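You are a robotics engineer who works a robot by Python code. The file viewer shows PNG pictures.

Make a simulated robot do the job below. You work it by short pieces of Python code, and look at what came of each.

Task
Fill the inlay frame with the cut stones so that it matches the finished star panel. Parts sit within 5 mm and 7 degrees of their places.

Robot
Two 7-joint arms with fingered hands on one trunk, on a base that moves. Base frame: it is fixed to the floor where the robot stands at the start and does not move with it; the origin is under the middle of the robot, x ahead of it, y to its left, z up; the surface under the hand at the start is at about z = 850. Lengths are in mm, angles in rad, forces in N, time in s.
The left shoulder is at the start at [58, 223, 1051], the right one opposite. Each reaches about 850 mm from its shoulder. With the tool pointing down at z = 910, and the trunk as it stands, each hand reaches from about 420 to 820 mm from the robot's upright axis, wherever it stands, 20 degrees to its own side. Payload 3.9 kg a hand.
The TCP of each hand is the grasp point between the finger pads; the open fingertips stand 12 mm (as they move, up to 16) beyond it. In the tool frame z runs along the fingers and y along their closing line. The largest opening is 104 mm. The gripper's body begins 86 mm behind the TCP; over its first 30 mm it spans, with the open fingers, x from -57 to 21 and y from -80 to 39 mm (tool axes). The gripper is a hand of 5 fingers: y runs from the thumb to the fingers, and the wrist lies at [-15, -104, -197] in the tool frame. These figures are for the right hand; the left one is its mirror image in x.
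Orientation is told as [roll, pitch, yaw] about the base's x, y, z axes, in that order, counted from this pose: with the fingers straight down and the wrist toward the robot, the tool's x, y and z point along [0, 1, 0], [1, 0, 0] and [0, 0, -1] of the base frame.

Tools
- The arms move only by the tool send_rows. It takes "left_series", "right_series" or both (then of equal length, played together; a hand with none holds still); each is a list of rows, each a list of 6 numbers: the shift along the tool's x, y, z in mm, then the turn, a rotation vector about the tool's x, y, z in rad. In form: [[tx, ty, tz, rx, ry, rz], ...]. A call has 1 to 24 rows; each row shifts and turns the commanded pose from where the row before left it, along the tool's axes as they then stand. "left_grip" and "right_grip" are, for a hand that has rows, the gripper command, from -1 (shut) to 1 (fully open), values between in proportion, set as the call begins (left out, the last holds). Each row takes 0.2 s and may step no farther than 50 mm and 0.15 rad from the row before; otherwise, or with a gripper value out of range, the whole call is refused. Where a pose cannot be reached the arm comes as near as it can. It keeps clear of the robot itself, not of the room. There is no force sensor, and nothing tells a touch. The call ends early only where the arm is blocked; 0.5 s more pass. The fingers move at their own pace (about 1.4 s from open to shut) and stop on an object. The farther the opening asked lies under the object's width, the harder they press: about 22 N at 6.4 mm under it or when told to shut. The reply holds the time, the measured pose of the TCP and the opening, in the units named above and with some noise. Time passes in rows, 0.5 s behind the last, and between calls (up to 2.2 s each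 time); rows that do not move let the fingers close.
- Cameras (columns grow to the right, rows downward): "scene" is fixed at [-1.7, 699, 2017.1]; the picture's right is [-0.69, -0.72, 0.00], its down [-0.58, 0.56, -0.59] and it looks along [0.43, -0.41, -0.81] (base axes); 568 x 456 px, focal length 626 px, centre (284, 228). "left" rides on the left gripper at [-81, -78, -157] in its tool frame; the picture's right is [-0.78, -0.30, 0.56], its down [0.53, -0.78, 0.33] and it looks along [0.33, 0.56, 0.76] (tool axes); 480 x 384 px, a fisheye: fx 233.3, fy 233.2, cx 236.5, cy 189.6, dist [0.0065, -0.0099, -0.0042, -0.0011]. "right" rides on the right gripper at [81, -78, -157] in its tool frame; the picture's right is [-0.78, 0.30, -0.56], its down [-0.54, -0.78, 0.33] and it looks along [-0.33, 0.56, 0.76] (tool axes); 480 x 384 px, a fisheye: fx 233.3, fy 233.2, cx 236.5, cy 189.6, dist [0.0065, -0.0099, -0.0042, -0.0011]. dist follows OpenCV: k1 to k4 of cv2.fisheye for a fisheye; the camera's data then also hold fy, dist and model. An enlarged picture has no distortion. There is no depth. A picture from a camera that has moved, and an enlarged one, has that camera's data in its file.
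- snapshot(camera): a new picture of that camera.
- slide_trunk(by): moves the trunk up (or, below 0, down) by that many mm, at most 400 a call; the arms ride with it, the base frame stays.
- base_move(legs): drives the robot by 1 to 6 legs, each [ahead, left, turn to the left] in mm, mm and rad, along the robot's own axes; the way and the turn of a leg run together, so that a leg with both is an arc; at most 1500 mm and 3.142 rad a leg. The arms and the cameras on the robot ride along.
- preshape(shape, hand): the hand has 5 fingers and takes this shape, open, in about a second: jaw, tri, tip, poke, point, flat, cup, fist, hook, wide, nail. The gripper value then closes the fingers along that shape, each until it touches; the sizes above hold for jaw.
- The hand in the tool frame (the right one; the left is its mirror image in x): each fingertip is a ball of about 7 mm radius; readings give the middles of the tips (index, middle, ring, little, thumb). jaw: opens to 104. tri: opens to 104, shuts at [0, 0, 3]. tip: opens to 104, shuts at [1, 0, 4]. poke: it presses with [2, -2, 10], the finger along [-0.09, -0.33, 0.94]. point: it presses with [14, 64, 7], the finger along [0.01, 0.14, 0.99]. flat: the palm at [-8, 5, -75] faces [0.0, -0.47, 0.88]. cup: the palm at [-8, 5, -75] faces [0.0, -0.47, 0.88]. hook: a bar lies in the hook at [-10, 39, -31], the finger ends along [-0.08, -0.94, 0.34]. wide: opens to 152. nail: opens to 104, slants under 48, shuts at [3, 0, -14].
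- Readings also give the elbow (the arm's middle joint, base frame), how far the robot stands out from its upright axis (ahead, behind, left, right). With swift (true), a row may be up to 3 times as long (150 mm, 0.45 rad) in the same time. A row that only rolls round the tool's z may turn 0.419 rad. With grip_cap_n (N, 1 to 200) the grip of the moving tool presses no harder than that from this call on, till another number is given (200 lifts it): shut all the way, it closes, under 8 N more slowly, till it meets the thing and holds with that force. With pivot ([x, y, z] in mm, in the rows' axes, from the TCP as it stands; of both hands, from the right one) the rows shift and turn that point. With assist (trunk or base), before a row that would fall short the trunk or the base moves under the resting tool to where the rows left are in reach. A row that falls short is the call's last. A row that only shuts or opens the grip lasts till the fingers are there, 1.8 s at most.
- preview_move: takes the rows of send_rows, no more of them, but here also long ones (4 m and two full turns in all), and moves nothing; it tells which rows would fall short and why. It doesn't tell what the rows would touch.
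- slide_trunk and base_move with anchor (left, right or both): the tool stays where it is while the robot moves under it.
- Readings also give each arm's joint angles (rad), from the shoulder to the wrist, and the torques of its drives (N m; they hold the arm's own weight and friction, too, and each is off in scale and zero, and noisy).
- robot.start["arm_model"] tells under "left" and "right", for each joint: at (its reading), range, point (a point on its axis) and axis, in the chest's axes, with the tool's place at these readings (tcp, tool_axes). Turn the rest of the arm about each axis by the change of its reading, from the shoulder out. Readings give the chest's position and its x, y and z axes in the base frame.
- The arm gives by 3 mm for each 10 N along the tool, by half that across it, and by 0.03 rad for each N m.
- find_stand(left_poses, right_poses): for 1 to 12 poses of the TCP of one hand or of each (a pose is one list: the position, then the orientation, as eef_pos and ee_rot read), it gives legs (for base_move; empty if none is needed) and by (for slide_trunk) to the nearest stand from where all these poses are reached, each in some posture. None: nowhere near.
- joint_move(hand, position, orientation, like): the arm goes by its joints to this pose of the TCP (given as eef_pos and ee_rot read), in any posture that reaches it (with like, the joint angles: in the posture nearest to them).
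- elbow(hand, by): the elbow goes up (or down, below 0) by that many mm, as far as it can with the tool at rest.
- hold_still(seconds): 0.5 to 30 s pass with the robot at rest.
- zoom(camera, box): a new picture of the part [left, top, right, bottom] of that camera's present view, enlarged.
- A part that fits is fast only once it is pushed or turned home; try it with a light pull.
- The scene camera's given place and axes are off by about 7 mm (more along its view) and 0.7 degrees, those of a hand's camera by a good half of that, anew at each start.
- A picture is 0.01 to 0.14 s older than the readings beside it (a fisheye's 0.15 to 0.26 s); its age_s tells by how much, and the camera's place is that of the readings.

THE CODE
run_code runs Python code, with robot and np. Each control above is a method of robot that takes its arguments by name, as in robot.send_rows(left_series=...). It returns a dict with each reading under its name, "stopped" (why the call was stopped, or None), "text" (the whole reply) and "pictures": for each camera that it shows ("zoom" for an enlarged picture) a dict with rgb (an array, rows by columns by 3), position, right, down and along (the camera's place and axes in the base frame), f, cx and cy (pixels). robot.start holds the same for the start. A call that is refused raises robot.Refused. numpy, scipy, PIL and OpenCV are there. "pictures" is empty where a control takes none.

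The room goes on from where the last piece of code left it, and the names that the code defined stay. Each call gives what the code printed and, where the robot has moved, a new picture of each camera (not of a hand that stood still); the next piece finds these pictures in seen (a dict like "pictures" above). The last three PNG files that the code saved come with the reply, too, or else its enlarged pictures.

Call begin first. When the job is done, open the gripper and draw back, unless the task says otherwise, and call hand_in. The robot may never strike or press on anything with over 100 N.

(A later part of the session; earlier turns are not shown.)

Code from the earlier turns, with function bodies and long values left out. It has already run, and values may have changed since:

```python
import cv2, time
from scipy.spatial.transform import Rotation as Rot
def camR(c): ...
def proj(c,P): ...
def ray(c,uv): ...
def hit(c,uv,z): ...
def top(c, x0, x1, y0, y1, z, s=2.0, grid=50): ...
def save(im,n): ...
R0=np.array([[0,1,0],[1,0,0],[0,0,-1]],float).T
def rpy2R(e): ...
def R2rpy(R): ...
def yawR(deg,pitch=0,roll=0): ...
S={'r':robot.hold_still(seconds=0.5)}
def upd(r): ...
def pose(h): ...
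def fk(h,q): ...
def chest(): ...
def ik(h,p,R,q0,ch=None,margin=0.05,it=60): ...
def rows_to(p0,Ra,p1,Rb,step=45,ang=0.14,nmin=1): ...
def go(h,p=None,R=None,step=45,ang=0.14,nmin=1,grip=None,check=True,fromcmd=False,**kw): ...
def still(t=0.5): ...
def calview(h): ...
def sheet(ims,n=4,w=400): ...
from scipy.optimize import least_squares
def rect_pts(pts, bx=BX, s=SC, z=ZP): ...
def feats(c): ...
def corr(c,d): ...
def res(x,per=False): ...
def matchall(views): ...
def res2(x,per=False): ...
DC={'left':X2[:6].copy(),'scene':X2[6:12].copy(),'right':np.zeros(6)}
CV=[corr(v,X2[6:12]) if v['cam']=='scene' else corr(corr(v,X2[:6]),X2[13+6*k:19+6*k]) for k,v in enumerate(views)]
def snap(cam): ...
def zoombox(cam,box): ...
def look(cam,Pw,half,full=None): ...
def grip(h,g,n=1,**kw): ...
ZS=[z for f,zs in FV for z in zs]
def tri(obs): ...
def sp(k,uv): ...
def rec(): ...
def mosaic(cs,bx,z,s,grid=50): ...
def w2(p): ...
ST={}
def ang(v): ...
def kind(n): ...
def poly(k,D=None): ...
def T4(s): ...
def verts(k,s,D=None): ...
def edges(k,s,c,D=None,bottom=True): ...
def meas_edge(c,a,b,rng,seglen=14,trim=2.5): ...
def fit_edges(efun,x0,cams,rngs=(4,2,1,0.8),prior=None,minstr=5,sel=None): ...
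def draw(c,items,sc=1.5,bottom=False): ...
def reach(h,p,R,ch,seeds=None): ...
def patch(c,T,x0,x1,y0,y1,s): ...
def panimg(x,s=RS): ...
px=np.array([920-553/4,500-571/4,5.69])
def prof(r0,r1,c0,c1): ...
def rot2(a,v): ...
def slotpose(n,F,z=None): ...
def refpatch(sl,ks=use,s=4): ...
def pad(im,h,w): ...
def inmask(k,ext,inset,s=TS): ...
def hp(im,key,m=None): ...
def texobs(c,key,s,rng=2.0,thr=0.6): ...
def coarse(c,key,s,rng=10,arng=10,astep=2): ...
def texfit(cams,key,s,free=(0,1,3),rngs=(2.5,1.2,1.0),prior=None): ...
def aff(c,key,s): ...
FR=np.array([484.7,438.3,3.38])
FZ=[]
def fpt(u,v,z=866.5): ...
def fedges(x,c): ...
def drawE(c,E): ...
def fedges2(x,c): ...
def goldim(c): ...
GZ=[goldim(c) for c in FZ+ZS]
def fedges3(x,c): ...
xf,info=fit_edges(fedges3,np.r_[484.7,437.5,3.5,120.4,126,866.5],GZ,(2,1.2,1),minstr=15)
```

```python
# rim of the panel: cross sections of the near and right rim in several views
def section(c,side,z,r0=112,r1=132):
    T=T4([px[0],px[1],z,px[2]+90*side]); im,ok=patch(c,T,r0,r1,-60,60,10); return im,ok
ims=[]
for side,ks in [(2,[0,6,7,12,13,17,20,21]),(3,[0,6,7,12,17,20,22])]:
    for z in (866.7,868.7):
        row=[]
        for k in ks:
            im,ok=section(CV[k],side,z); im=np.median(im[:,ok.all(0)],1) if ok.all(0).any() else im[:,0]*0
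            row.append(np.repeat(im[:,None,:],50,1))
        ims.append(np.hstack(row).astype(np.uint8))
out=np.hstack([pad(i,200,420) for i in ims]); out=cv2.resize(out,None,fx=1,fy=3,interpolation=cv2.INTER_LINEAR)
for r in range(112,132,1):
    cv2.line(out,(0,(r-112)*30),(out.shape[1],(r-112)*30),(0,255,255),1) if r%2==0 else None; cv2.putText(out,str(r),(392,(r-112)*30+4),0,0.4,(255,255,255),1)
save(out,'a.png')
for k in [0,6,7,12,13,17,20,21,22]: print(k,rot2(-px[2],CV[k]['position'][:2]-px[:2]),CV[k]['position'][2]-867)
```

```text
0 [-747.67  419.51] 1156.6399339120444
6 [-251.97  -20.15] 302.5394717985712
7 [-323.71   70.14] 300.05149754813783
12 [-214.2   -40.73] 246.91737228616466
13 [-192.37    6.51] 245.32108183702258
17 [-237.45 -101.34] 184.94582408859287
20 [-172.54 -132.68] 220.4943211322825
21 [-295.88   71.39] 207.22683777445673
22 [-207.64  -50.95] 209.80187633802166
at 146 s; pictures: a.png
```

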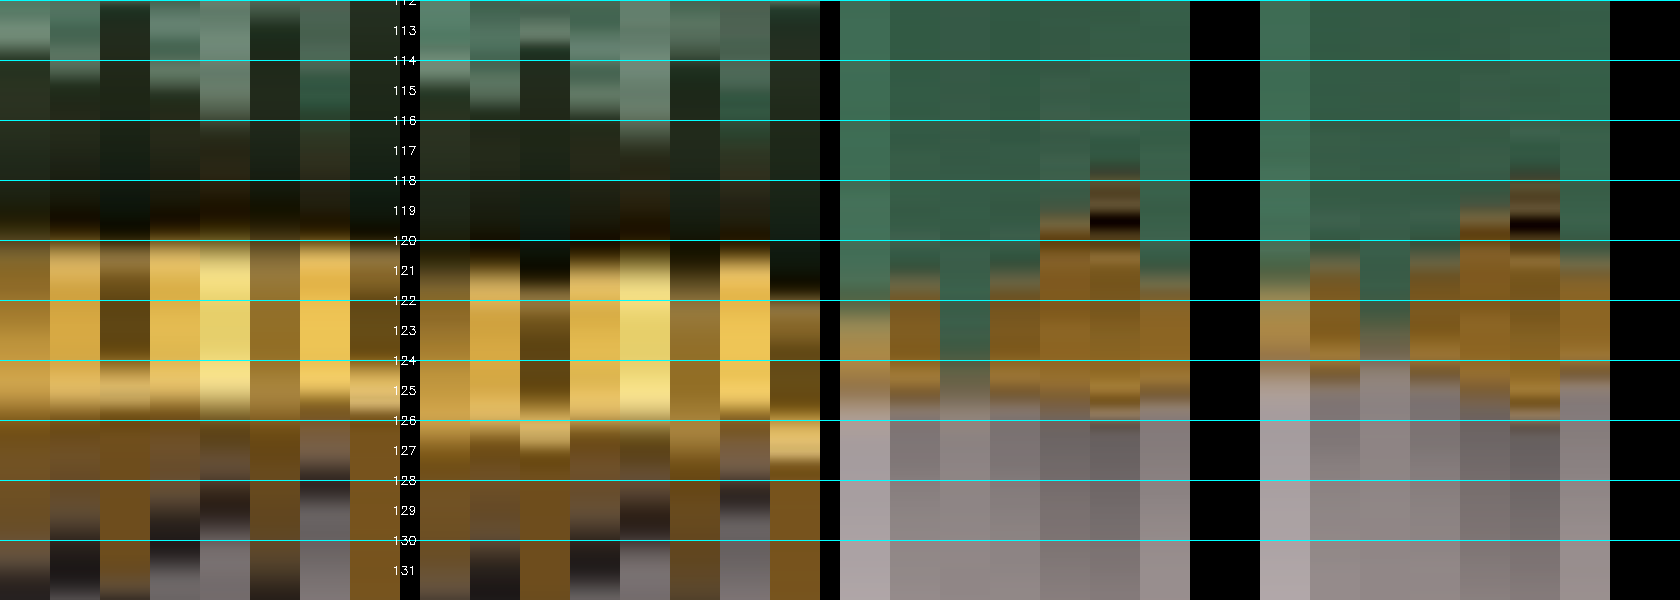

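```python
def fedges4(x,c): return fedges3(np.r_[x,120.05,125.65,866.7],c)
groups={}
for c in GZ: groups.setdefault(tuple(np.round(c['position']/5)),[]).append(c)
res_=[]
for k,cs in groups.items():
    x,info=fit_edges(fedges4,np.r_[484.6,437.4,3.6],cs,(2,1.2,1),minstr=15,prior=np.array([.05,.05,.05])); print(cs[0]['position'],x,info['n'],info['inl'],round(info['med'],2)); res_.append(x)
print(np.median(res_,0),np.mean(res_,0),np.std(res_,0))
FR=np.mean(res_,0)
go('left',(480,400,1000),yawR(10))
# scene poses of all stones
sc=snap('scene')
for n in ST:
    z=look('scene',ST[n][:3],60 if n[0]!='B' else 110,sc); s0=ST[n].copy(); s0[2]=876.4; s0[:2]+=(np.array([-1.7,699])-s0[:2])*3.4/1140
    s,q=coarse(z,n[0],s0,4,3,1.5); s,i=texfit([z],n,s); print(n,s0,s,round(q,2),i)
    ST[n]=s if i['n']>20 else s0
```

```text
[ 477.94  280.42 1099.71] [484.26 436.85   3.71] 22 22 0.01
[ 411.88  507.5  1103.54] [485.87 436.64   3.68] 8 8 0.01
[ 411.88  507.4  1103.54] [485.33 436.35   3.63] 51 35 0.16
[ 485.36  442.29 1092.23] [485.26 437.67   3.72] 29 29 0.02
[ 431.87  412.31 1102.1 ] [485.36 437.58   3.7 ] 34 24 0.07
[ 498.14  299.97 1099.13] [484.18 439.16   3.65] 54 39 0.05
[ 452.22  409.51 1093.31] [484.77 437.6    3.43] 17 17 0.09
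[ 440.27  432.75 1150.91] [485.86 438.44   3.91] 19 10 0.23
[ 413.67  450.22 1114.72] [484.42 436.95   3.74] 8 8 0.0
[ 501.07  334.89 1111.33] [484.58 437.7    3.68] 15 15 0.03
[485.02 437.59   3.69] [484.99 437.49   3.68] [0.6  0.81 0.11]
R1 [714.61  13.05 876.4   13.41] [713.09   9.03 876.4   14.91] 0.12 {'n': 0, 'rms': 9}
K1 [713.61 -51.01 876.4   18.07] [714.89 -51.82 876.4   18.32] 0.68 {'n': 140, 'of': 155, 'rms': 0.167}
K2 [ 832.26 -109.08  876.4    17.23] [ 833.37 -109.79  876.4    17.19] 0.66 {'n': 134, 'of': 153, 'rms': 0.179}
R2 [ 838.99 -177.63  876.4    20.01] [ 840.05 -178.68  876.4    20.17] 0.74 {'n': 151, 'of': 155, 'rms': 0.152}
R3 [602.69 -61.72 876.4   18.99] [603.4  -62.68 876.4   18.67] 0.75 {'n': 153, 'of': 154, 'rms': 0.155}
R4 [ 609.42 -130.77  876.4    15.66] [ 610.02 -131.41  876.4    15.59] 0.72 {'n': 140, 'of': 153, 'rms': 0.177}
K3 [484.55  -3.65 876.4   19.46] [484.91  -4.65 876.4   19.4 ] 0.69 {'n': 139, 'of': 155, 'rms': 0.173}
K4 [ 516.45 -206.29  876.4    16.03] [ 516.98 -207.25  876.4    16.06] 0.64 {'n': 135, 'of': 153, 'rms': 0.176}
B1 [754.99 135.69 876.4    5.43] [755.15 135.3  876.4    5.31] 0.83 {'n': 229, 'of': 321, 'rms': 0.158}
B2 [759.97  86.08 876.4    5.29] [759.92  85.35 876.4    5.16] 0.83 {'n': 278, 'of': 325, 'rms': 0.164}
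B3 [527.67 114.   876.4    4.75] [527.87 113.18 876.4    4.85] 0.82 {'n': 281, 'of': 327, 'rms': 0.161}
B4 [524.43  67.64 876.4    5.55] [524.41  66.86 876.4    5.67] 0.79 {'n': 259, 'of': 329, 'rms': 0.167}
S1 [826.4  -40.41 876.4    5.58] [826.45 -41.14 876.4    5.53] 0.76 {'n': 208, 'of': 221, 'rms': 0.19}
S2 [ 728.19 -188.84  876.4     1.06] [ 728.32 -189.47  876.4     1.68] 0.53 {'n': 134, 'of': 203, 'rms': 0.172}
S3 [596.09   7.44 876.4   10.47] [596.6    6.09 876.4   10.39] 0.39 {'n': 132, 'of': 188, 'rms': 0.191}
S4 [ 498.13 -141.24  876.4     9.68] [ 498.52 -142.28  876.4    10.14] 0.72 {'n': 160, 'of': 211, 'rms': 0.154}
T1 [819.04  28.34 876.4  -79.52] [820.05  27.77 876.4  -80.4 ] 0.86 {'n': 78, 'of': 84, 'rms': 0.131}
T2 [ 720.84 -120.05  876.4   -86.57] [ 721.88 -120.7   876.4   -86.69] 0.86 {'n': 83, 'of': 87, 'rms': 0.177}
T3 [ 616.15 -199.31  876.4   -87.71] [ 617.03 -200.33  876.4   -88.11] 0.87 {'n': 82, 'of': 85, 'rms': 0.153}
T4 [460.62 -59.23 876.4  -84.17] [461.35 -60.05 876.4  -84.1 ] 0.83 {'n': 73, 'of': 88, 'rms': 0.164}
at 182 s; pictures: scene, left, 335_zoom.png, 336_zoom.png, 337_zoom.png
```

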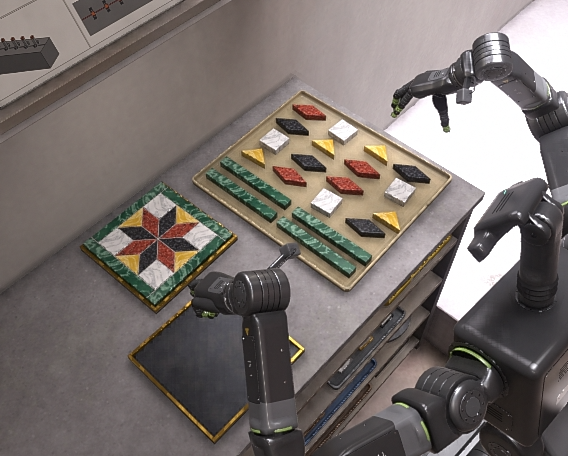

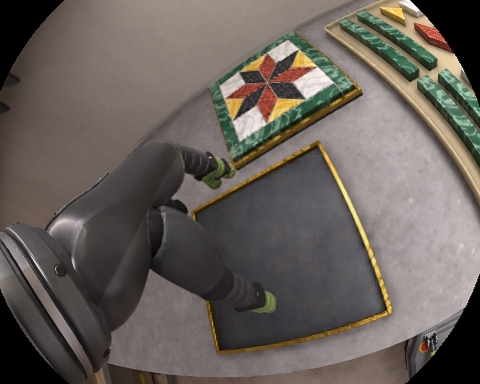

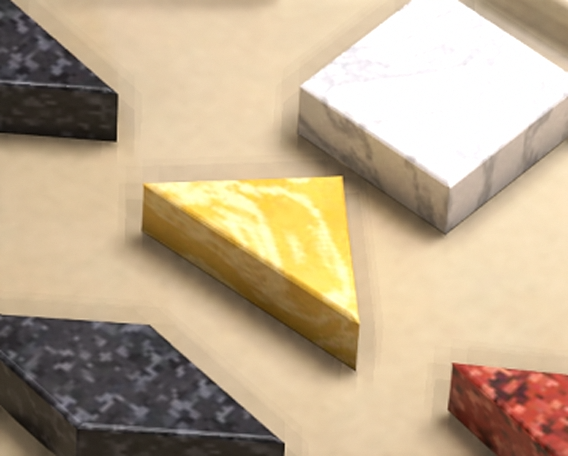

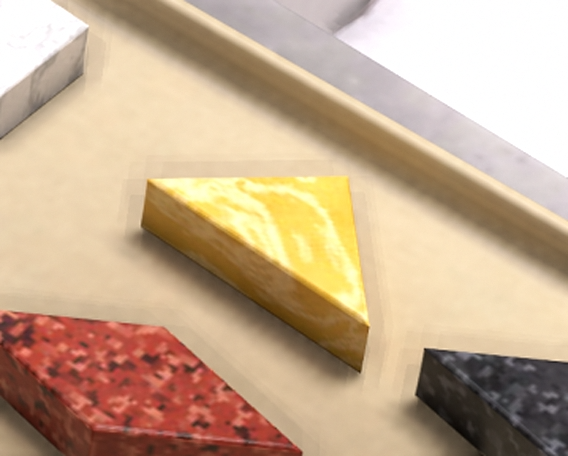

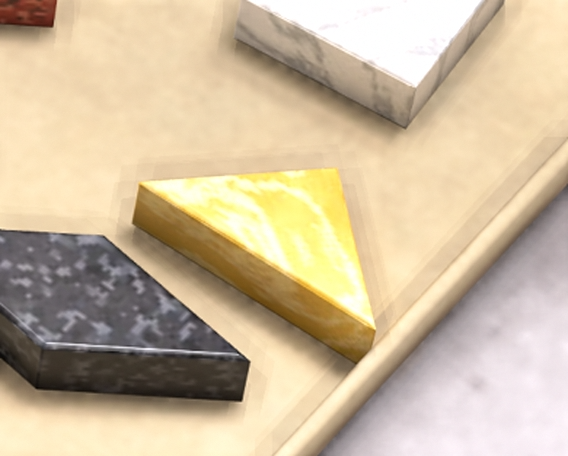

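```python
z=look('scene',ST['R1'][:3],60)
for d in (0,180):
    s0=ST['R1'].copy(); s0[3]+=d; s,q=coarse(z,'R',s0,6,8,1); print(s,q,texfit([z],'R',s))
zR1=z
go('left',(600,400,940),yawR(20))
def panfit(z):
    # camera correction (world shift xyz, yaw) from the panel's grain
    O=[]
    for sl in ['Ks4','Rs3','Rs5','Ks6','Ks2','Ts2','Ss2','Bs2']:
        s=slotpose(sl,px); T=T4(s)
        for pb,uv,q in texobs(z,sl[0],s,2.5): O.append((T[:3,:3]@pb+T[:3,3],uv))
    Pw=np.array([o[0] for o in O]);uv=np.array([o[1] for o in O])
    x=least_squares(lambda d:(proj(corr(z,d),Pw)-uv).ravel(),np.zeros(6),loss='cauchy',f_scale=0.6).x
    c=corr(z,x); p,R=pose('left'); Rt=camR(c).T@camR(z)
    return c['position']+Rt@(p-z['position']),np.degrees(R2rpy(Rt@R))
still(); z=look('left',(740,350,876),90); p0,e0=panfit(z); print(p0,e0,pose('left')[0])
cum=np.zeros(3)
for d in [(0,0,0),(0.5,0,0),(0.5,0,0),(1,0,0),(-1,0,0),(0,1,0),(0,1,0),(0,-2,0),(0,0,-1),(0,0,-5),(0,0,-5),(0,0,11)]:
    R=pose('left')[1]; upd(robot.send_rows(left_series=[list(R.T@np.array(d,float))+[0,0,0]])); cum+=d; still()
    z=look('left',(740,350,876),90); p,e=panfit(z); print(cum,'| seen',p-p0,e-e0,'| read',pose('left')[0]-p0)
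save(zR1['rgb'],'a.png')
```

```text
[713.06   9.04 876.4   14.41] 0.12724222 (array([713.06,   9.04, 876.4 ,  14.41]), {'n': 0, 'rms': 9})
[716.3   12.43 876.4  193.41] 0.7365095 (array([716.28,  12.51, 876.4 , 193.39]), {'n': 148, 'of': 155, 'rms': 0.159})
[601.03 400.02 939.01] [ 0.27  0.34 19.95] [601.3 400.2 939.5]
[0. 0. 0.] | seen [-0.4  -0.05  0.27] [ 0.01 -0.02 -0.02] | read [0.17 0.28 0.59]
[0.5 0.  0. ] | seen [-0.58  0.1  -1.49] [-0.04 -0.05  0.06] | read [-0.03  0.58 -1.31]
[1. 0. 0.] | seen [-0.89  0.61 -1.03] [-0.11 -0.12 -0.03] | read [ 0.27  0.48 -0.71]
[2. 0. 0.] | seen [ 0.17  0.73 -0.25] [-0.11 -0.11 -0.03] | read [1.37 0.58 0.09]
[1. 0. 0.] | seen [-1.1   0.52 -0.57] [-0.11 -0.12 -0.03] | read [ 0.27  0.38 -0.51]
[1. 1. 0.] | seen [ 1.3   0.51 -0.93] [0.06 0.02 0.06] | read [ 0.87  1.38 -0.41]
[1. 2. 0.] | seen [-0.38  0.97 -0.95] [-0.02 -0.02  0.12] | read [-0.43  1.68 -0.41]
[1. 0. 0.] | seen [ 2.42 -1.19  0.17] [-0.07 -0.09  0.01] | read [ 2.07 -0.92  0.09]
[ 1.  0. -1.] | seen [ 2.8  -1.21 -0.26] [-0.07 -0.1   0.01] | read [ 2.47 -1.02 -0.31]
[ 1.  0. -6.] | seen [ 1.44  0.99 -4.87] [-0.09 -0.15  0.04] | read [ 0.77  0.38 -4.11]
[  1.   0. -11.] | seen [ -0.5    0.64 -10.2 ] [-0.02 -0.19  0.1 ] | read [-0.53  0.98 -9.91]
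[1. 0. 0.] | seen [-0.08  0.76  0.92] [-0.03 -0.08 -0.03] | read [0.17 0.38 0.69]
at 224 s; pictures: scene, left, a.png
```

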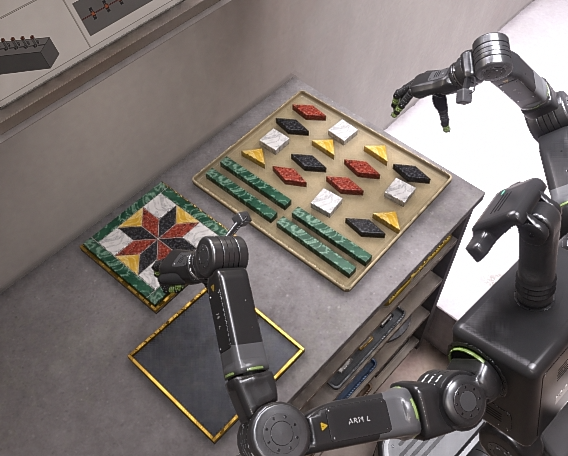

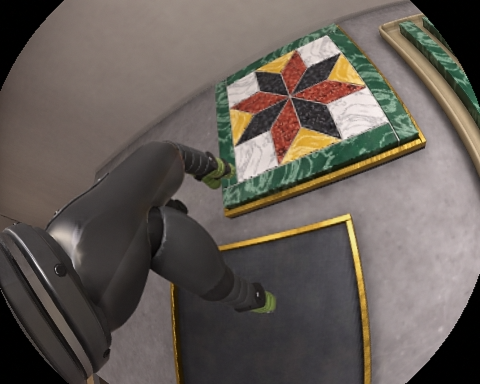

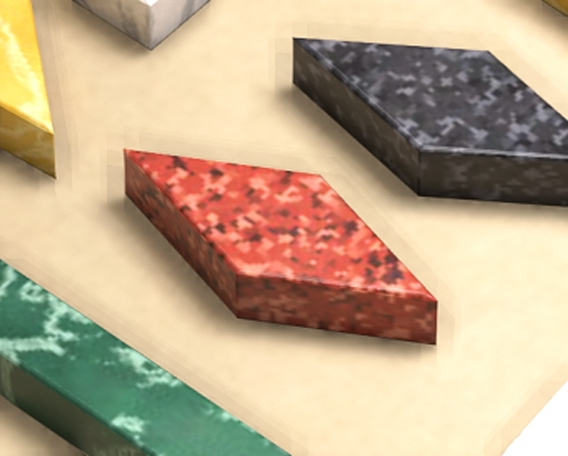

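```python
ST['R1']=np.array([716.28,12.51,876.4,193.39])
cum=np.zeros(3); p0=pose('left')[0]
for d in [(0,0,0)]*4+[(0.2,0,0)]*5+[(0,0,0)]*2+[(-0.5,0,0)]*4+[(0,0,-1)]*5+[(0,0,0)]*2:
    R=pose('left')[1]; r=upd(robot.send_rows(left_series=[list(R.T@np.array(d,float))+[0,0,0]])); cum+=d; pa=pose('left')[0]; still()
    print(r['time'],cum,'| err',pa-p0-cum,pose('left')[0]-p0-cum,np.array(S['r']['left_ee_rot'])*1000,S['r']['chest position'],S['r']['left_elbow'])
```

```text
226.4 [0. 0. 0.] | err [-0.7 -0.6 -0.3] [-0.7 -0.6 -0.3] [  3.   4. 348.] [56.2, -0.2, 976.9] [237.1, 505.9, 1053.4]
227.2 [0. 0. 0.] | err [-0.7 -0.7 -0.3] [-0.7 -0.7 -0.3] [  3.   4. 348.] [56.2, -0.2, 976.9] [237.1, 505.9, 1053.4]
228.0 [0. 0. 0.] | err [-0.7 -0.7 -0.3] [-0.7 -0.7 -0.3] [  3.   4. 348.] [56.2, -0.2, 976.9] [237.1, 505.9, 1053.4]
228.8 [0. 0. 0.] | err [-0.7 -0.7 -0.3] [-0.7 -0.7 -0.3] [  3.   4. 348.] [56.2, -0.2, 976.9] [237.1, 505.9, 1053.4]
229.6 [0.2 0.  0. ] | err [-0.9 -0.7 -0.3] [-0.9 -0.7 -0.3] [  3.   4. 348.] [56.2, -0.2, 976.9] [237.1, 505.9, 1053.4]
230.5 [0.4 0.  0. ] | err [-0.8 -0.7  0.2] [-0.3 -0.5  0.1] [  3.   4. 348.] [56.2, -0.2, 976.9] [236.4, 503.2, 1052.5]
231.4 [0.6 0.  0. ] | err [-0.2 -0.6 -0.2] [-0.1 -0.6 -0.4] [  3.   4. 348.] [56.2, -0.2, 976.9] [236.4, 503.2, 1052.5]
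232.3 [0.8 0.  0. ] | err [ 0.5 -0.1  0.9] [ 0.5 -0.1  0.8] [  3.   4. 348.] [56.2, -0.2, 976.9] [236.0, 505.1, 1052.3]
233.1 [1. 0. 0.] | err [0.3 0.  0.8] [0.3 0.  0.8] [  3.   4. 348.] [56.2, -0.2, 976.9] [232.2, 503.3, 1050.7]
233.9 [1. 0. 0.] | err [0.3 0.  0.8] [0.3 0.  0.8] [  3.   4. 348.] [56.2, -0.2, 976.9] [232.2, 503.3, 1050.7]
234.7 [1. 0. 0.] | err [0.3 0.  0.8] [0.3 0.  0.8] [  3.   4. 348.] [56.2, -0.2, 976.9] [232.2, 503.3, 1050.7]
235.6 [0.5 0.  0. ] | err [ 0.6 -0.1 -0.2] [ 0.6 -0.2  0. ] [  3.   4. 348.] [56.2, -0.2, 976.9] [235.2, 505.4, 1051.3]
236.4 [0. 0. 0.] | err [ 1.1 -0.2  0. ] [ 1.1 -0.3  0. ] [  3.   4. 348.] [56.2, -0.2, 976.9] [235.2, 505.4, 1051.3]
237.4 [-0.5  0.   0. ] | err [-0.2  0.  -0.2] [-0.1  0.1 -0.1] [  3.   4. 348.] [56.2, -0.2, 976.9] [235.1, 504.2, 1052.7]
238.2 [-1.  0.  0.] | err [ 0.4  0.  -0.1] [ 0.4  0.  -0.1] [  3.   4. 348.] [56.2, -0.2, 976.9] [235.1, 504.2, 1052.7]
239.3 [-1.  0. -1.] | err [-0.7 -1.   0. ] [-0.7 -0.8  0.2] [  3.   4. 348.] [56.2, -0.2, 976.9] [234.6, 505.9, 1052.1]
240.3 [-1.  0. -2.] | err [-1.1 -0.8 -1.3] [-1.2 -0.7 -1.4] [  3.   4. 348.] [56.2, -0.2, 976.9] [232.8, 507.6, 1053.5]
241.1 [-1.  0. -3.] | err [-1.3 -0.7 -0.4] [-1.2 -0.7 -0.4] [  3.   4. 348.] [56.2, -0.2, 976.9] [232.8, 507.6, 1053.5]
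242.3 [-1.  0. -4.] | err [-0.6 -0.5  0.9] [-0.6 -0.5  0.8] [  3.   4. 348.] [56.2, -0.2, 976.9] [233.6, 507.6, 1050.9]
243.2 [-1.  0. -5.] | err [ 0.2  0.5 -0.6] [ 0.1  0.6 -0.6] [  3.   4. 348.] [56.2, -0.2, 976.9] [234.3, 507.7, 1049.6]
244.0 [-1.  0. -5.] | err [ 0.1  0.6 -0.5] [ 0.1  0.7 -0.5] [  3.   4. 348.] [56.2, -0.2, 976.9] [234.3, 507.7, 1049.6]
244.8 [-1.  0. -5.] | err [ 0.1  0.6 -0.5] [ 0.1  0.6 -0.5] [  3.   4. 348.] [56.2, -0.2, 976.9] [234.3, 507.7, 1049.6]
at 245 s; pictures: scene, left
```

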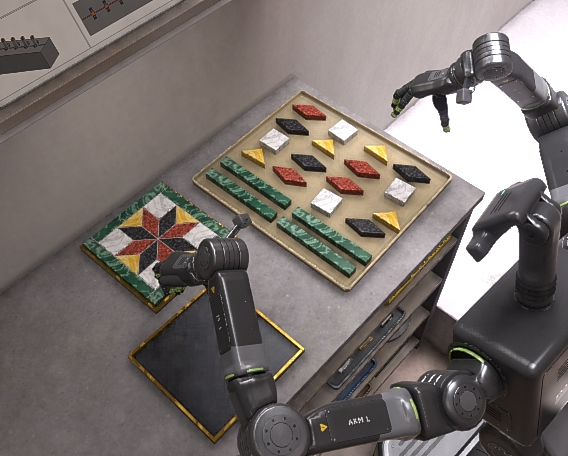

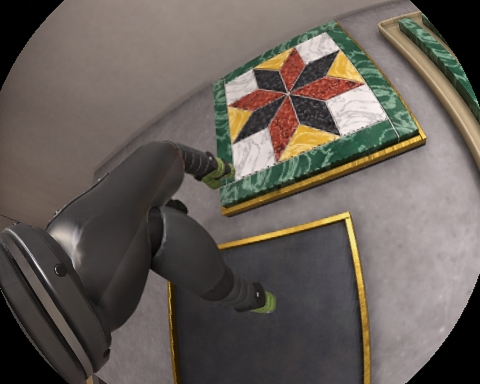

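```python
go('left',(520,440,1000),yawR(10))
upd(robot.preshape(shape='tri',hand='right'))
RV=[]
for p,yw,pt in [((600,-200,980),0,0),((640,-180,960),40,0),((600,-150,960),80,0),((560,-160,960),-30,0),((680,-160,980),10,-25)]:
    try: go('right',p,yawR(yw,pt))
    except RuntimeError as e: print(p,yw,str(e)[:150]); continue
    still(); f=snap('right')
    for n in ST:
        if n[0]=='B': continue
        uv=proj(f,ST[n][:3])
        if 60<uv[0]<240 and 50<uv[1]<330 and np.linalg.norm(ST[n][:3]-f['position'])<380: RV.append((n,look('right',ST[n][:3],60,f)))
    print(pose('right')[0],S['r']['right_joint angles'],len(RV))
O=[]
for n,z in RV:
    s,q=coarse(z,n[0],ST[n],10,2,2)
    if q<0.4: continue
    s,i=texfit([z],n,s); ob=texobs(z,n[0],s,1.0); T=T4(ST[n])
    if len(ob)>30: O.append((z,np.array([o[0] for o in ob[::3]])@T[:3,:3].T+T[:3,3],np.array([o[1] for o in ob[::3]])))
def fr(d,per=False):
    r=[(hit(corr(z,d),uv,876.4)-Pw)[:,:2] for z,Pw,uv in O]
    return r if per else np.concatenate(r).ravel()
d=least_squares(fr,np.zeros(6),loss='soft_l1').x; print(len(O),d,np.std(fr(d)),np.std(fr(d*0)))
DC['right']=d
```

```text
[ 600.3 -199.   980.9] [2.009, 0.714, -1.08, 1.67, -1.936, 1.737, -2.313] 9
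(640, -180, 960) 40 right hand would fall short: row 5 (row 5: joint 7 at its end (1 is at the shoulder); short by 6.0 mm and 0.105 rad; another posture of the arm reache
(600, -150, 960) 80 right hand would fall short: row 6, 7, 8, 9, 10 (row 6: joint 7 at its end (1 is at the shoulder); short by 5.0 mm and 0.14 rad; another posture of th
[ 558.7 -161.1  959.4] [2.197, 0.6, -1.389, 1.789, -1.881, 1.937, -1.573] 18
[ 681.9 -160.1  982.9] [2.082, 0.777, -1.408, 1.724, -2.164, 1.105, -2.241] 26
23 [-0.12  3.    4.    5.11  6.32  3.06] 1.0208452014650813 2.6252647736437362
at 256 s; pictures: scene, right, left, 480_zoom.png, 481_zoom.png, 482_zoom.png
```

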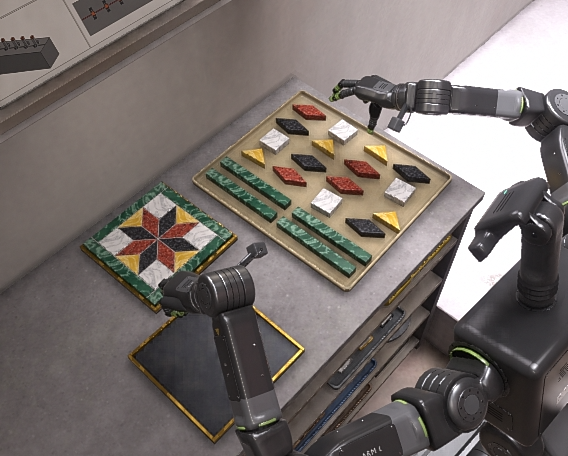

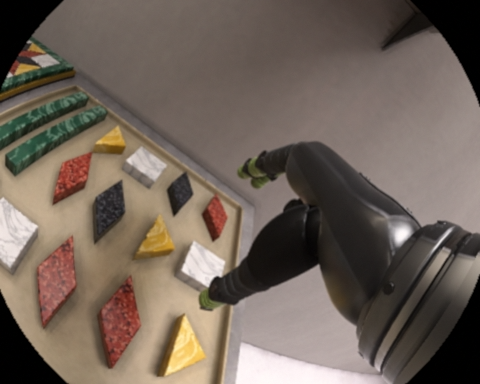

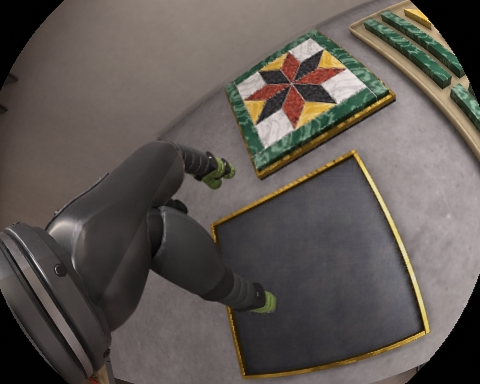

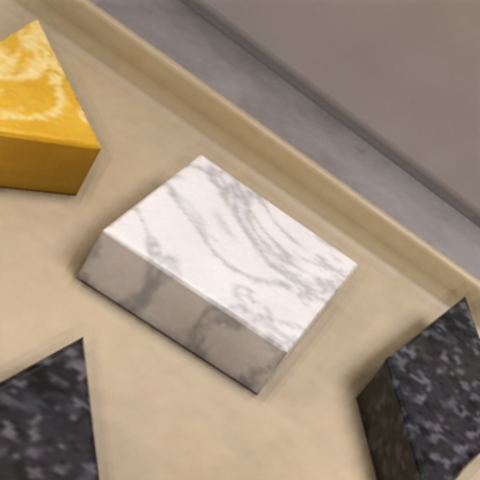

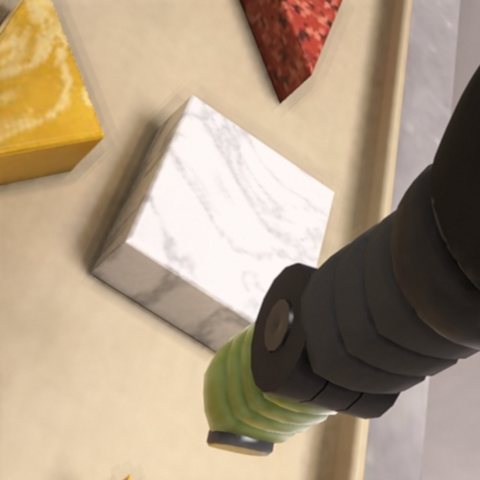

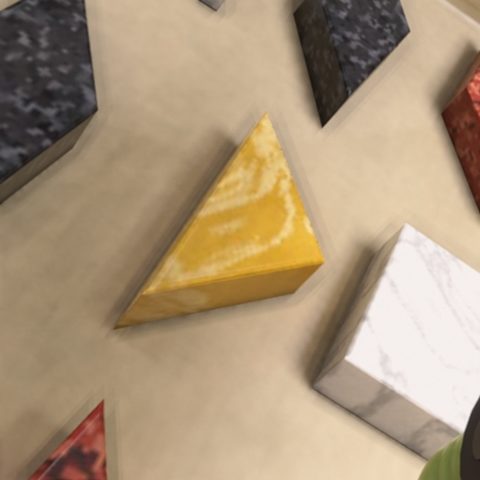

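```python
ZTRAY=876.4; ZFR=876.7
def TT(p,R): T=np.eye(4);T[:3,:3]=R;T[:3,3]=p;return T
def tool(h): return TT(*pose(h))
def s6(T):
    e=Rot.from_matrix(T[:3,:3]).as_euler('zxy',degrees=True)  # R=Ry Rx Rz
    return np.r_[T[:3,3],e]
def gval(op): return float(np.clip(op/52-1,-1,1))
WID={'R':37.9,'S':54.0,'T':37.7-5.8,'B':24.0}
def grasp_frame(n,rel):
    """TCP offset in the stone's frame (x,y) and stone width for tool yaw = stone yaw + rel"""
    k=kind(n); rel=(rel+180)%360-180; tx=rot2(rel+90,(1,0)); ty=rot2(rel,(1,0))
    if k=='R':
        q=poly('R'); on=q[q@ty>18]; x0=4.3*np.sign((on@tx).sum()); return tx*(x0-0.2),37.9
    if k=='T':
        if abs(rel)<1: return np.array([(25.12+1.2-12.56-7)/2,0]),31.9
        return np.array([(25.12-12.56)/2,0]),37.7
    return np.zeros(2),WID[k]
def nudge(h,dp=(0,0,0),drot=(0,0,0),n=1,**kw):
    R=pose(h)[1]; row=[float(v)/n for v in np.r_[R.T@np.array(dp,float),R.T@np.array(drot,float)]]
    r=upd(robot.send_rows(**{h+'_series':[row]*n},**kw))
    if r['stopped']: raise RuntimeError(r['text'])
    return r
def see(h,n,s,free=(0,1,3),half=None,prior=None,crs=0,f=None):
    half=half or {'R':58,'S':48,'T':48,'B':112}[kind(n)]
    z=look(h,s[:3],half,f)
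    if crs:
        s,q=coarse(z,n[0],s,crs,crs,1.5)
    s2,i=texfit([z],n,s,free,prior=prior); return s2,i,z
def grasp_pose(n,s,rel,depth,along=0):
    off,w=grasp_frame(n,rel); off=off+np.array([along,0]); return np.r_[s[:2]+rot2(s[3],off),s[2]+3.7-depth],yawR(s[3]+rel),w
def rerr(R,Rt): return Rot.from_matrix(Rt@R.T).as_rotvec()
go('right',(560,-230,1000),yawR(0))
p,R,w=grasp_pose('K3',ST['K3'],-67.5,3)
go('left',p+[0,0,90],R,grip=gval(w+14)); go('left',p+[0,0,25],R); still(1.0)
s,i,z=see('left','K3',ST['K3']); print(s,i,ST['K3'],pose('left')[0],p,S['r']['left_opening'],S['r']['left_fingertips'],S['r']['left_joint angles'])
print(see('left','K3',s,(0,1,2,3))[:2])
save(draw(z,[('R',s)]),'a.png')
```

```text
[485.67  -3.74 876.4   19.35] {'n': 137, 'of': 155, 'rms': 0.182} [484.91  -4.65 876.4   19.4 ] [488.8  -0.5 900.9] [487.96  -1.91 877.1 ] 51.3 [[-8.8, 33.2, 3.8], [8.6, 33.3, 3.5], [24.9, -7.5, -54.5], [36.1, -8.3, -61.5], [-0.1, -33.4, 2.5]] [2.306, 0.564, -1.635, 1.96, 1.606, -1.051, 0.649]
(array([485.07,  -3.74, 877.54,  19.32]), {'n': 142, 'of': 155, 'rms': 0.17})
at 264 s; pictures: scene, right, left, a.png
```

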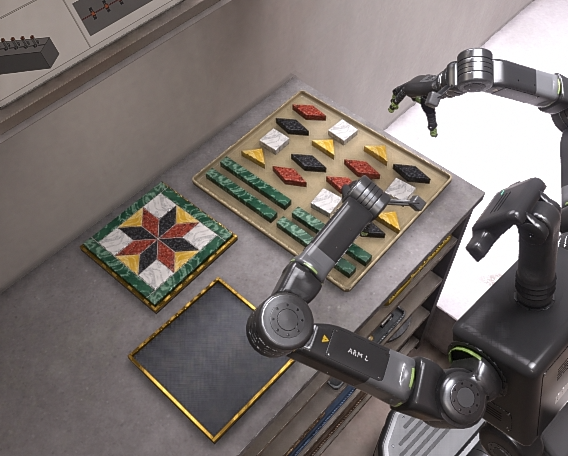

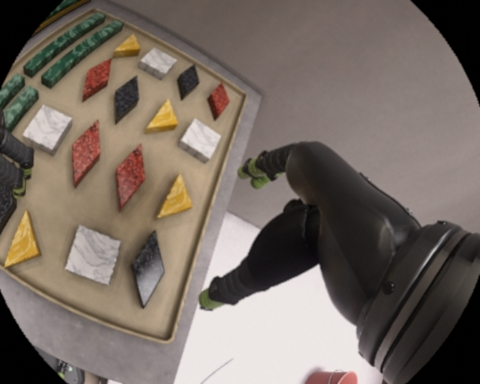

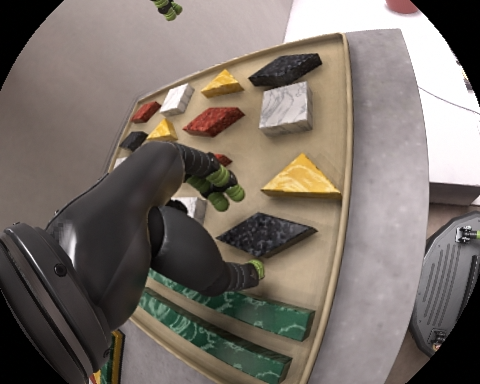

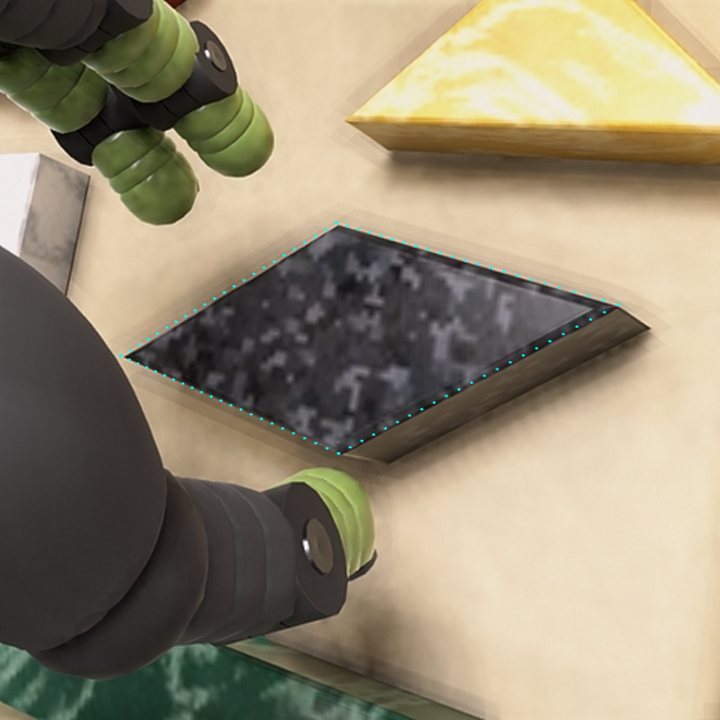

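```python
def drawtips(im,c,h,sc=1.5,tips=None):
    T=tool(h)
    for t in (tips or [S['r'][h+'_fingertips'][k] for k in (0,1,4)]):
        C=T[:3,:3]@np.array(t)+T[:3,3]; v=C-c['position']; v/=np.linalg.norm(v); a=np.cross(v,[0,0,1]);a/=np.linalg.norm(a); b=np.cross(v,a)
        for th in np.linspace(0,2*np.pi,30):
            u=proj(c,C+7*(a*np.cos(th)+b*np.sin(th)))*sc-.5; cv2.circle(im,(int(u[0]*16),int(u[1]*16)),14,(255,0,255),-1,cv2.LINE_AA,4)
    return im
im1=drawtips(draw(z,[('R',s)]),z,'left')
def align(h,n,s,rel,depth,dz=0,along=0,tol=0.7,ztol=0.6,it=6,verbose=True):
    for k in range(it):
        s,i,z=see(h,n,s)
        if i['n']<12: raise RuntimeError('lost stone %s'%i)
        p,R,w=grasp_pose(n,s,rel,depth,along); pc,Rc=pose(h); e=p+[0,0,dz]-pc; er=rerr(Rc,R)
        if verbose: print('  align',e,np.degrees(er),i['n'])
        if np.abs(e[:2]).max()<tol and abs(e[2])<ztol and np.abs(er).max()<0.012: break
        if k==it-1: break
        nudge(h,e*0.8,er*0.8*(np.abs(er).max()>0.005)); still()
    return s,z
s,z=align('left','K3',s,-67.5,3,dz=20,tol=1.2,ztol=2)
nudge('left',(0,0,-20+0),n=3); still()
s,z=align('left','K3',s,-67.5,3)
print(pose('left')[0],s)
save(np.hstack([im1,drawtips(draw(z,[('R',s)]),z,'left')]),'a.png')
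```

```text
align [-0.01 -0.55 -3.8 ] [-0.05 -0.12 -0.43] 136
  align [ 0.15 -1.03  0.  ] [-0.13 -0.2   0.14] 138
  align [ 1.23  0.1  -0.6 ] [-0.13 -0.2   0.11] 127
  align [ 1.54 -2.29  0.1 ] [-0.13 -0.2   0.06] 109
  align [-1.27 -0.54  0.  ] [-0.13 -0.11  0.18] 140
  align [1.15 0.2  0.  ] [-0.13 -0.11  0.24] 130
  align [-2.38 -0.63  0.  ] [-0.13 -0.11  0.14] 136
  align [ 1.34  1.07 -1.  ] [-0.13 -0.11  0.25] 136
[487.1  -2.6 878.1] [485.39  -4.26 876.4   19.33]
at 272 s; pictures: scene, left, a.png
```

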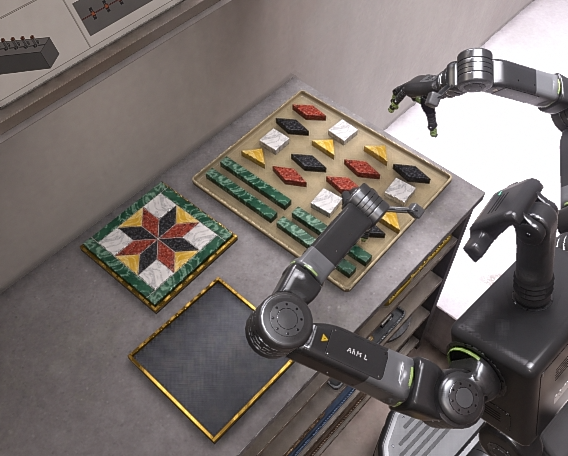

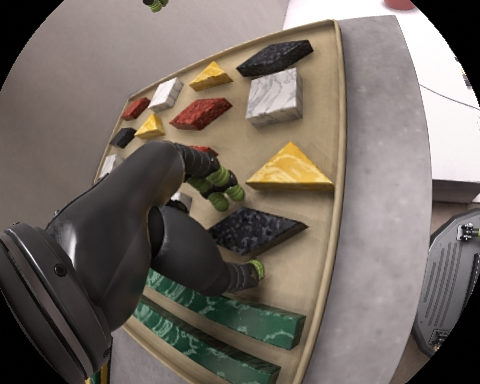

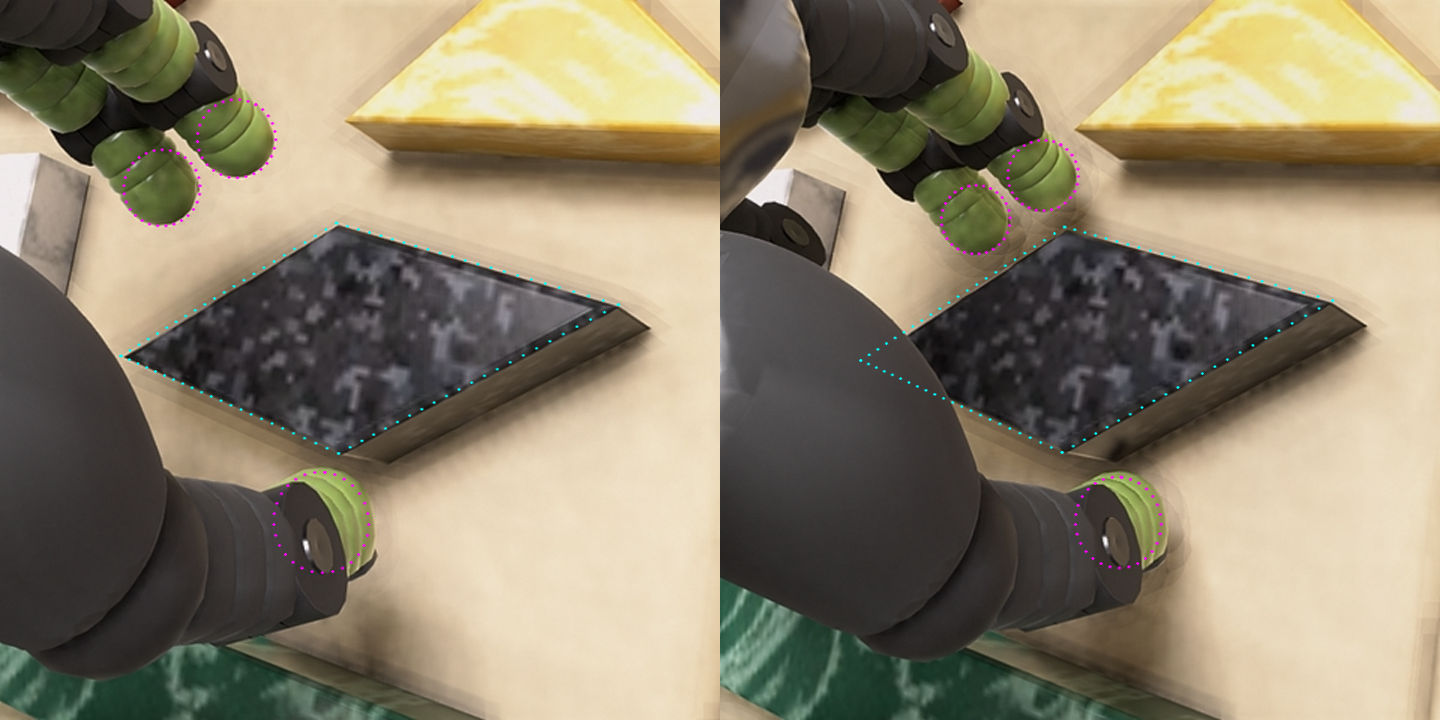

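```python
def rows_world(h,ds,**kw):
    R=pose(h)[1]; r=upd(robot.send_rows(**{h+'_series':[[float(v) for v in R.T@np.array(d,float)]+[0,0,0] for d in ds]},**kw))
    if r['stopped']: raise RuntimeError(r['text'])
    return r
nudge('left',(0,0,16),n=2); still()
def relpos():
    s2,i,z=see('left','K3',s,(0,1,2,3)); return pose('left')[0]-s2[:3]
for name,seq in [('updown',[(0,0,5),(0,0,-2.5),(0,0,-2.5)]),('slow',[(0,0,3)]+[(0,0,-0.3)]*10),('tiny',[(0.1,0,0)]),('side',[(3,0,0),(-1.5,0,0),(-1.5,0,0)])]:
    A=[]
    for k in range(6):
        rows_world('left',seq); still(); A.append(np.r_[relpos(),pose('left')[0]-s[:3]])
    print(name); print(np.array(A)); print('sd',np.std(A,0))
```

```text
updown
[[ 2.83  1.36 16.26  2.81  1.76 18.1 ]
 [ 2.87  3.26 15.64  2.61  2.66 16.5 ]
 [ 2.75  3.31 15.58  2.41  2.76 16.5 ]
 [ 3.36  3.36 15.64  3.01  2.76 16.5 ]
 [ 3.21  3.16 15.8   2.81  2.56 16.8 ]
 [ 3.33  2.87 15.91  3.01  2.16 16.5 ]]
sd [0.25 0.7  0.23 0.21 0.37 0.58]
slow
[[ 3.27  1.48 16.49  1.81  1.86 18.1 ]
 [ 2.79  1.44 16.11  1.31  1.86 17.8 ]
 [ 1.94  3.28 17.29  0.61  3.16 16.8 ]
 [ 1.87  3.13 16.82  0.51  3.06 16.3 ]
 [ 2.13  3.24 17.15  0.81  3.16 16.6 ]
 [ 3.12  2.99 15.96  2.81  2.76 17.4 ]]
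sd [0.56 0.81 0.5  0.8  0.57 0.65]
tiny
[[ 3.12  2.98 15.96  2.81  2.76 17.4 ]
 [ 3.13  2.97 15.94  2.81  2.76 17.4 ]
 [ 3.14  2.97 15.93  2.81  2.76 17.4 ]
 [ 3.1   2.98 15.98  2.81  2.76 17.4 ]
 [ 3.12  2.97 15.95  2.81  2.76 17.4 ]
 [ 3.12  2.97 15.94  2.81  2.76 17.4 ]]
sd [0.01 0.   0.02 0.   0.   0.  ]
side
[[ 3.98  1.56 16.79  3.21  1.96 17.4 ]
 [ 4.31  1.76 16.39  3.51  2.16 17.1 ]
 [ 4.36  2.29 16.65  3.11  2.46 16.4 ]
 [ 3.03  4.06 16.92  2.81  3.16 17.3 ]
 [ 2.49  3.96 17.11  2.61  2.96 17.2 ]
 [ 5.28  1.34 16.66  4.01  0.86 16.8 ]]
sd [0.92 1.11 0.23 0.46 0.75 0.34]
at 313 s; pictures: scene, left, 616_zoom.png, 620_zoom.png, 624_zoom.png
```

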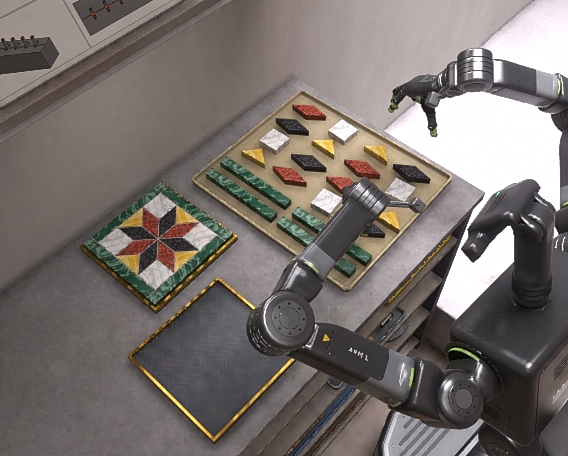

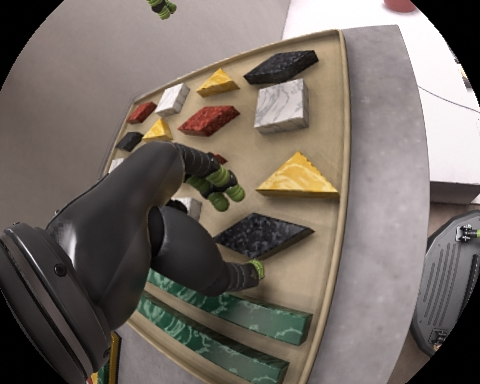

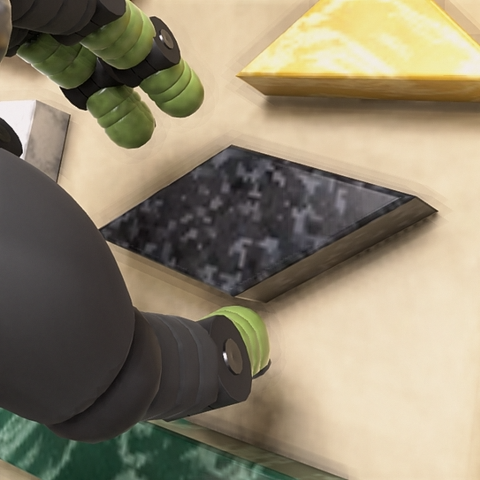

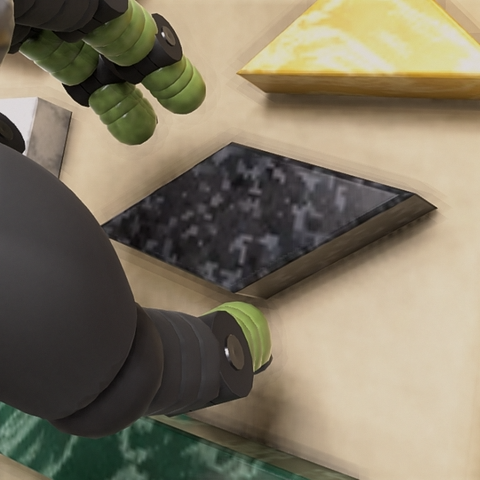

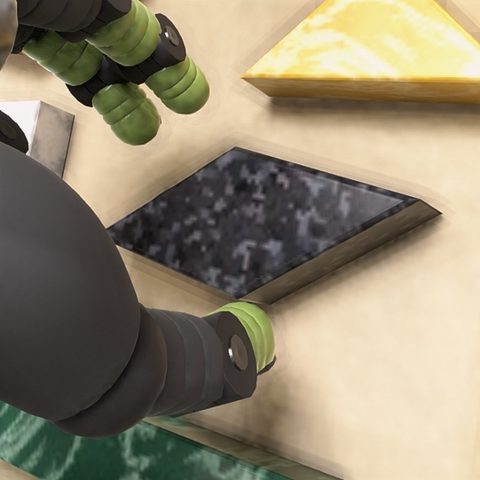

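```python
def servo(h,errfun,tol,ztol,it=10,rtol=0.010,verbose=True,hop=3.0,zlo=None):
    """errfun -> (wanted shift, wanted turn). Averages the landing scatter; always lands from above."""
    cum=np.zeros(3); B=[]
    for k in range(it):
        e,er=errfun(); B.append(e+cum)
        ok=np.linalg.norm(e[:2])<tol*(1+0.06*k) and (abs(e[2])<ztol*(1+0.06*k)) and np.abs(er).max()<rtol
        if verbose: print('   e',e,np.degrees(er),'ok' if ok else '')
        if ok or k==it-1: return e,er,ok
        w=0.6**np.arange(len(B))[::-1]; d=(w@np.array(B))/w.sum()-cum
        if k==0 and np.linalg.norm(d)<1.5: d*=0.7
        cum+=d; R=pose(h)[1]; dr=R.T@er*(0.8 if np.abs(er).max()>rtol*0.6 else 0)
        rows=[list(R.T@(np.r_[d[:2],max(d[2],0)+hop]))+list(dr)]+[list(R.T@np.array([0,0,(min(d[2],0)-hop)/2]))+[0,0,0]]*2
        r=upd(robot.send_rows(**{h+'_series':[[float(v) for v in x] for x in rows]}))
        if r['stopped']: raise RuntimeError(r['text'])
        still()
LAST={}
def align(h,n,rel,depth,dz=0,along=0,tol=0.9,ztol=0.5,it=8,verbose=True):
    def ef():
        s,i,z=see(h,n,ST[n]); LAST['z']=z
        if i['n']<12: raise RuntimeError('lost stone %s'%i)
        ST[n]=s; p,R,w=grasp_pose(n,s,rel,depth,along); pc,Rc=pose(h); return p+[0,0,dz]-pc,rerr(Rc,R)
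    return servo(h,ef,tol,ztol,it,0.015,verbose)
def inhand(h,n,guess):
    s,i,z=see(h,n,guess,(0,1,2,3,4,5),prior=np.array([.01,.01,.01,.01,.02,.02])); LAST['z']=z
    G=np.linalg.inv(tool(h))@T4(s); return s,G,i
def gdesc(G):
    e=np.degrees(Rot.from_matrix(R0@G[:3,:3]).as_euler('zxy')); return 'in tool %s yaw/tilt %s'%(G[:3,3],e)
ST['K3']=s
p,R,w=grasp_pose('K3',s,-67.5,3); nudge('left',p-pose('left')[0],n=3); still()
align('left','K3',-67.5,3)
s6_=np.r_[ST['K3'],0,0]; s1,G,i=inhand('left','K3',s6_); print('before',s1,gdesc(G),i)
r=grip('left',gval(37.9-8),grip_cap_n=12); still(); print(r['left_opening'],r['left_fingertips'])
s1,G,i=inhand('left','K3',s6_); print('gripped',s1,gdesc(G),i)
nudge('left',(0,0,10),n=3); still()
s1,G,i=inhand('left','K3',s6(tool('left')@G)); print('lifted',s1,gdesc(G),i,S['r']['left_opening'],S['r']['left_fingertips'])
still(10)
s1,G,i=inhand('left','K3',s6(tool('left')@G)); print('10 s',s1,gdesc(G),i)
save(drawtips(draw(LAST['z'],[('R',s1)]),LAST['z'],'left'),'a.png')
```

```text
e [ 2.19 -2.32  0.5 ] [-0.05 -0.2   0.22] 
   e [ 0.27  0.81 -0.5 ] [-0.05 -0.2   0.24] ok
before [485.71  -4.79 877.35  19.27  -0.12   0.03] in tool [-3.79 -0.84  0.26] yaw/tilt [67.68  0.02 -0.24] {'n': 138, 'of': 149, 'rms': 0.178}
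32.7 [[-8.5, 22.0, 3.6], [9.3, 21.4, 4.8], [24.0, -7.2, -61.4], [36.6, -7.7, -66.8], [-0.7, -25.4, 2.5]]
gripped [486.19  -5.78 877.52  18.85  -0.07   0.15] in tool [-4.17  0.15  0.09] yaw/tilt [67.27 -0.05 -0.13] {'n': 134, 'of': 148, 'rms': 0.182}
lifted [484.11  -4.21 887.66  18.28   1.01  -0.68] in tool [-4.64 -1.83 -0.35] yaw/tilt [66.71  1.3   0.14] {'n': 136, 'of': 148, 'rms': 0.181} 32.7 [[-9.2, 21.3, 3.3], [9.3, 21.4, 4.8], [25.4, -3.7, -65.6], [37.0, -5.0, -70.5], [0.2, -26.8, 2.4]]
10 s [484.25  -4.48 887.28  19.3    1.02  -1.21] in tool [-4.79 -1.6   0.03] yaw/tilt [67.72  1.69 -0.21] {'n': 134, 'of': 147, 'rms': 0.18}
at 330 s; pictures: scene, left, a.png
```

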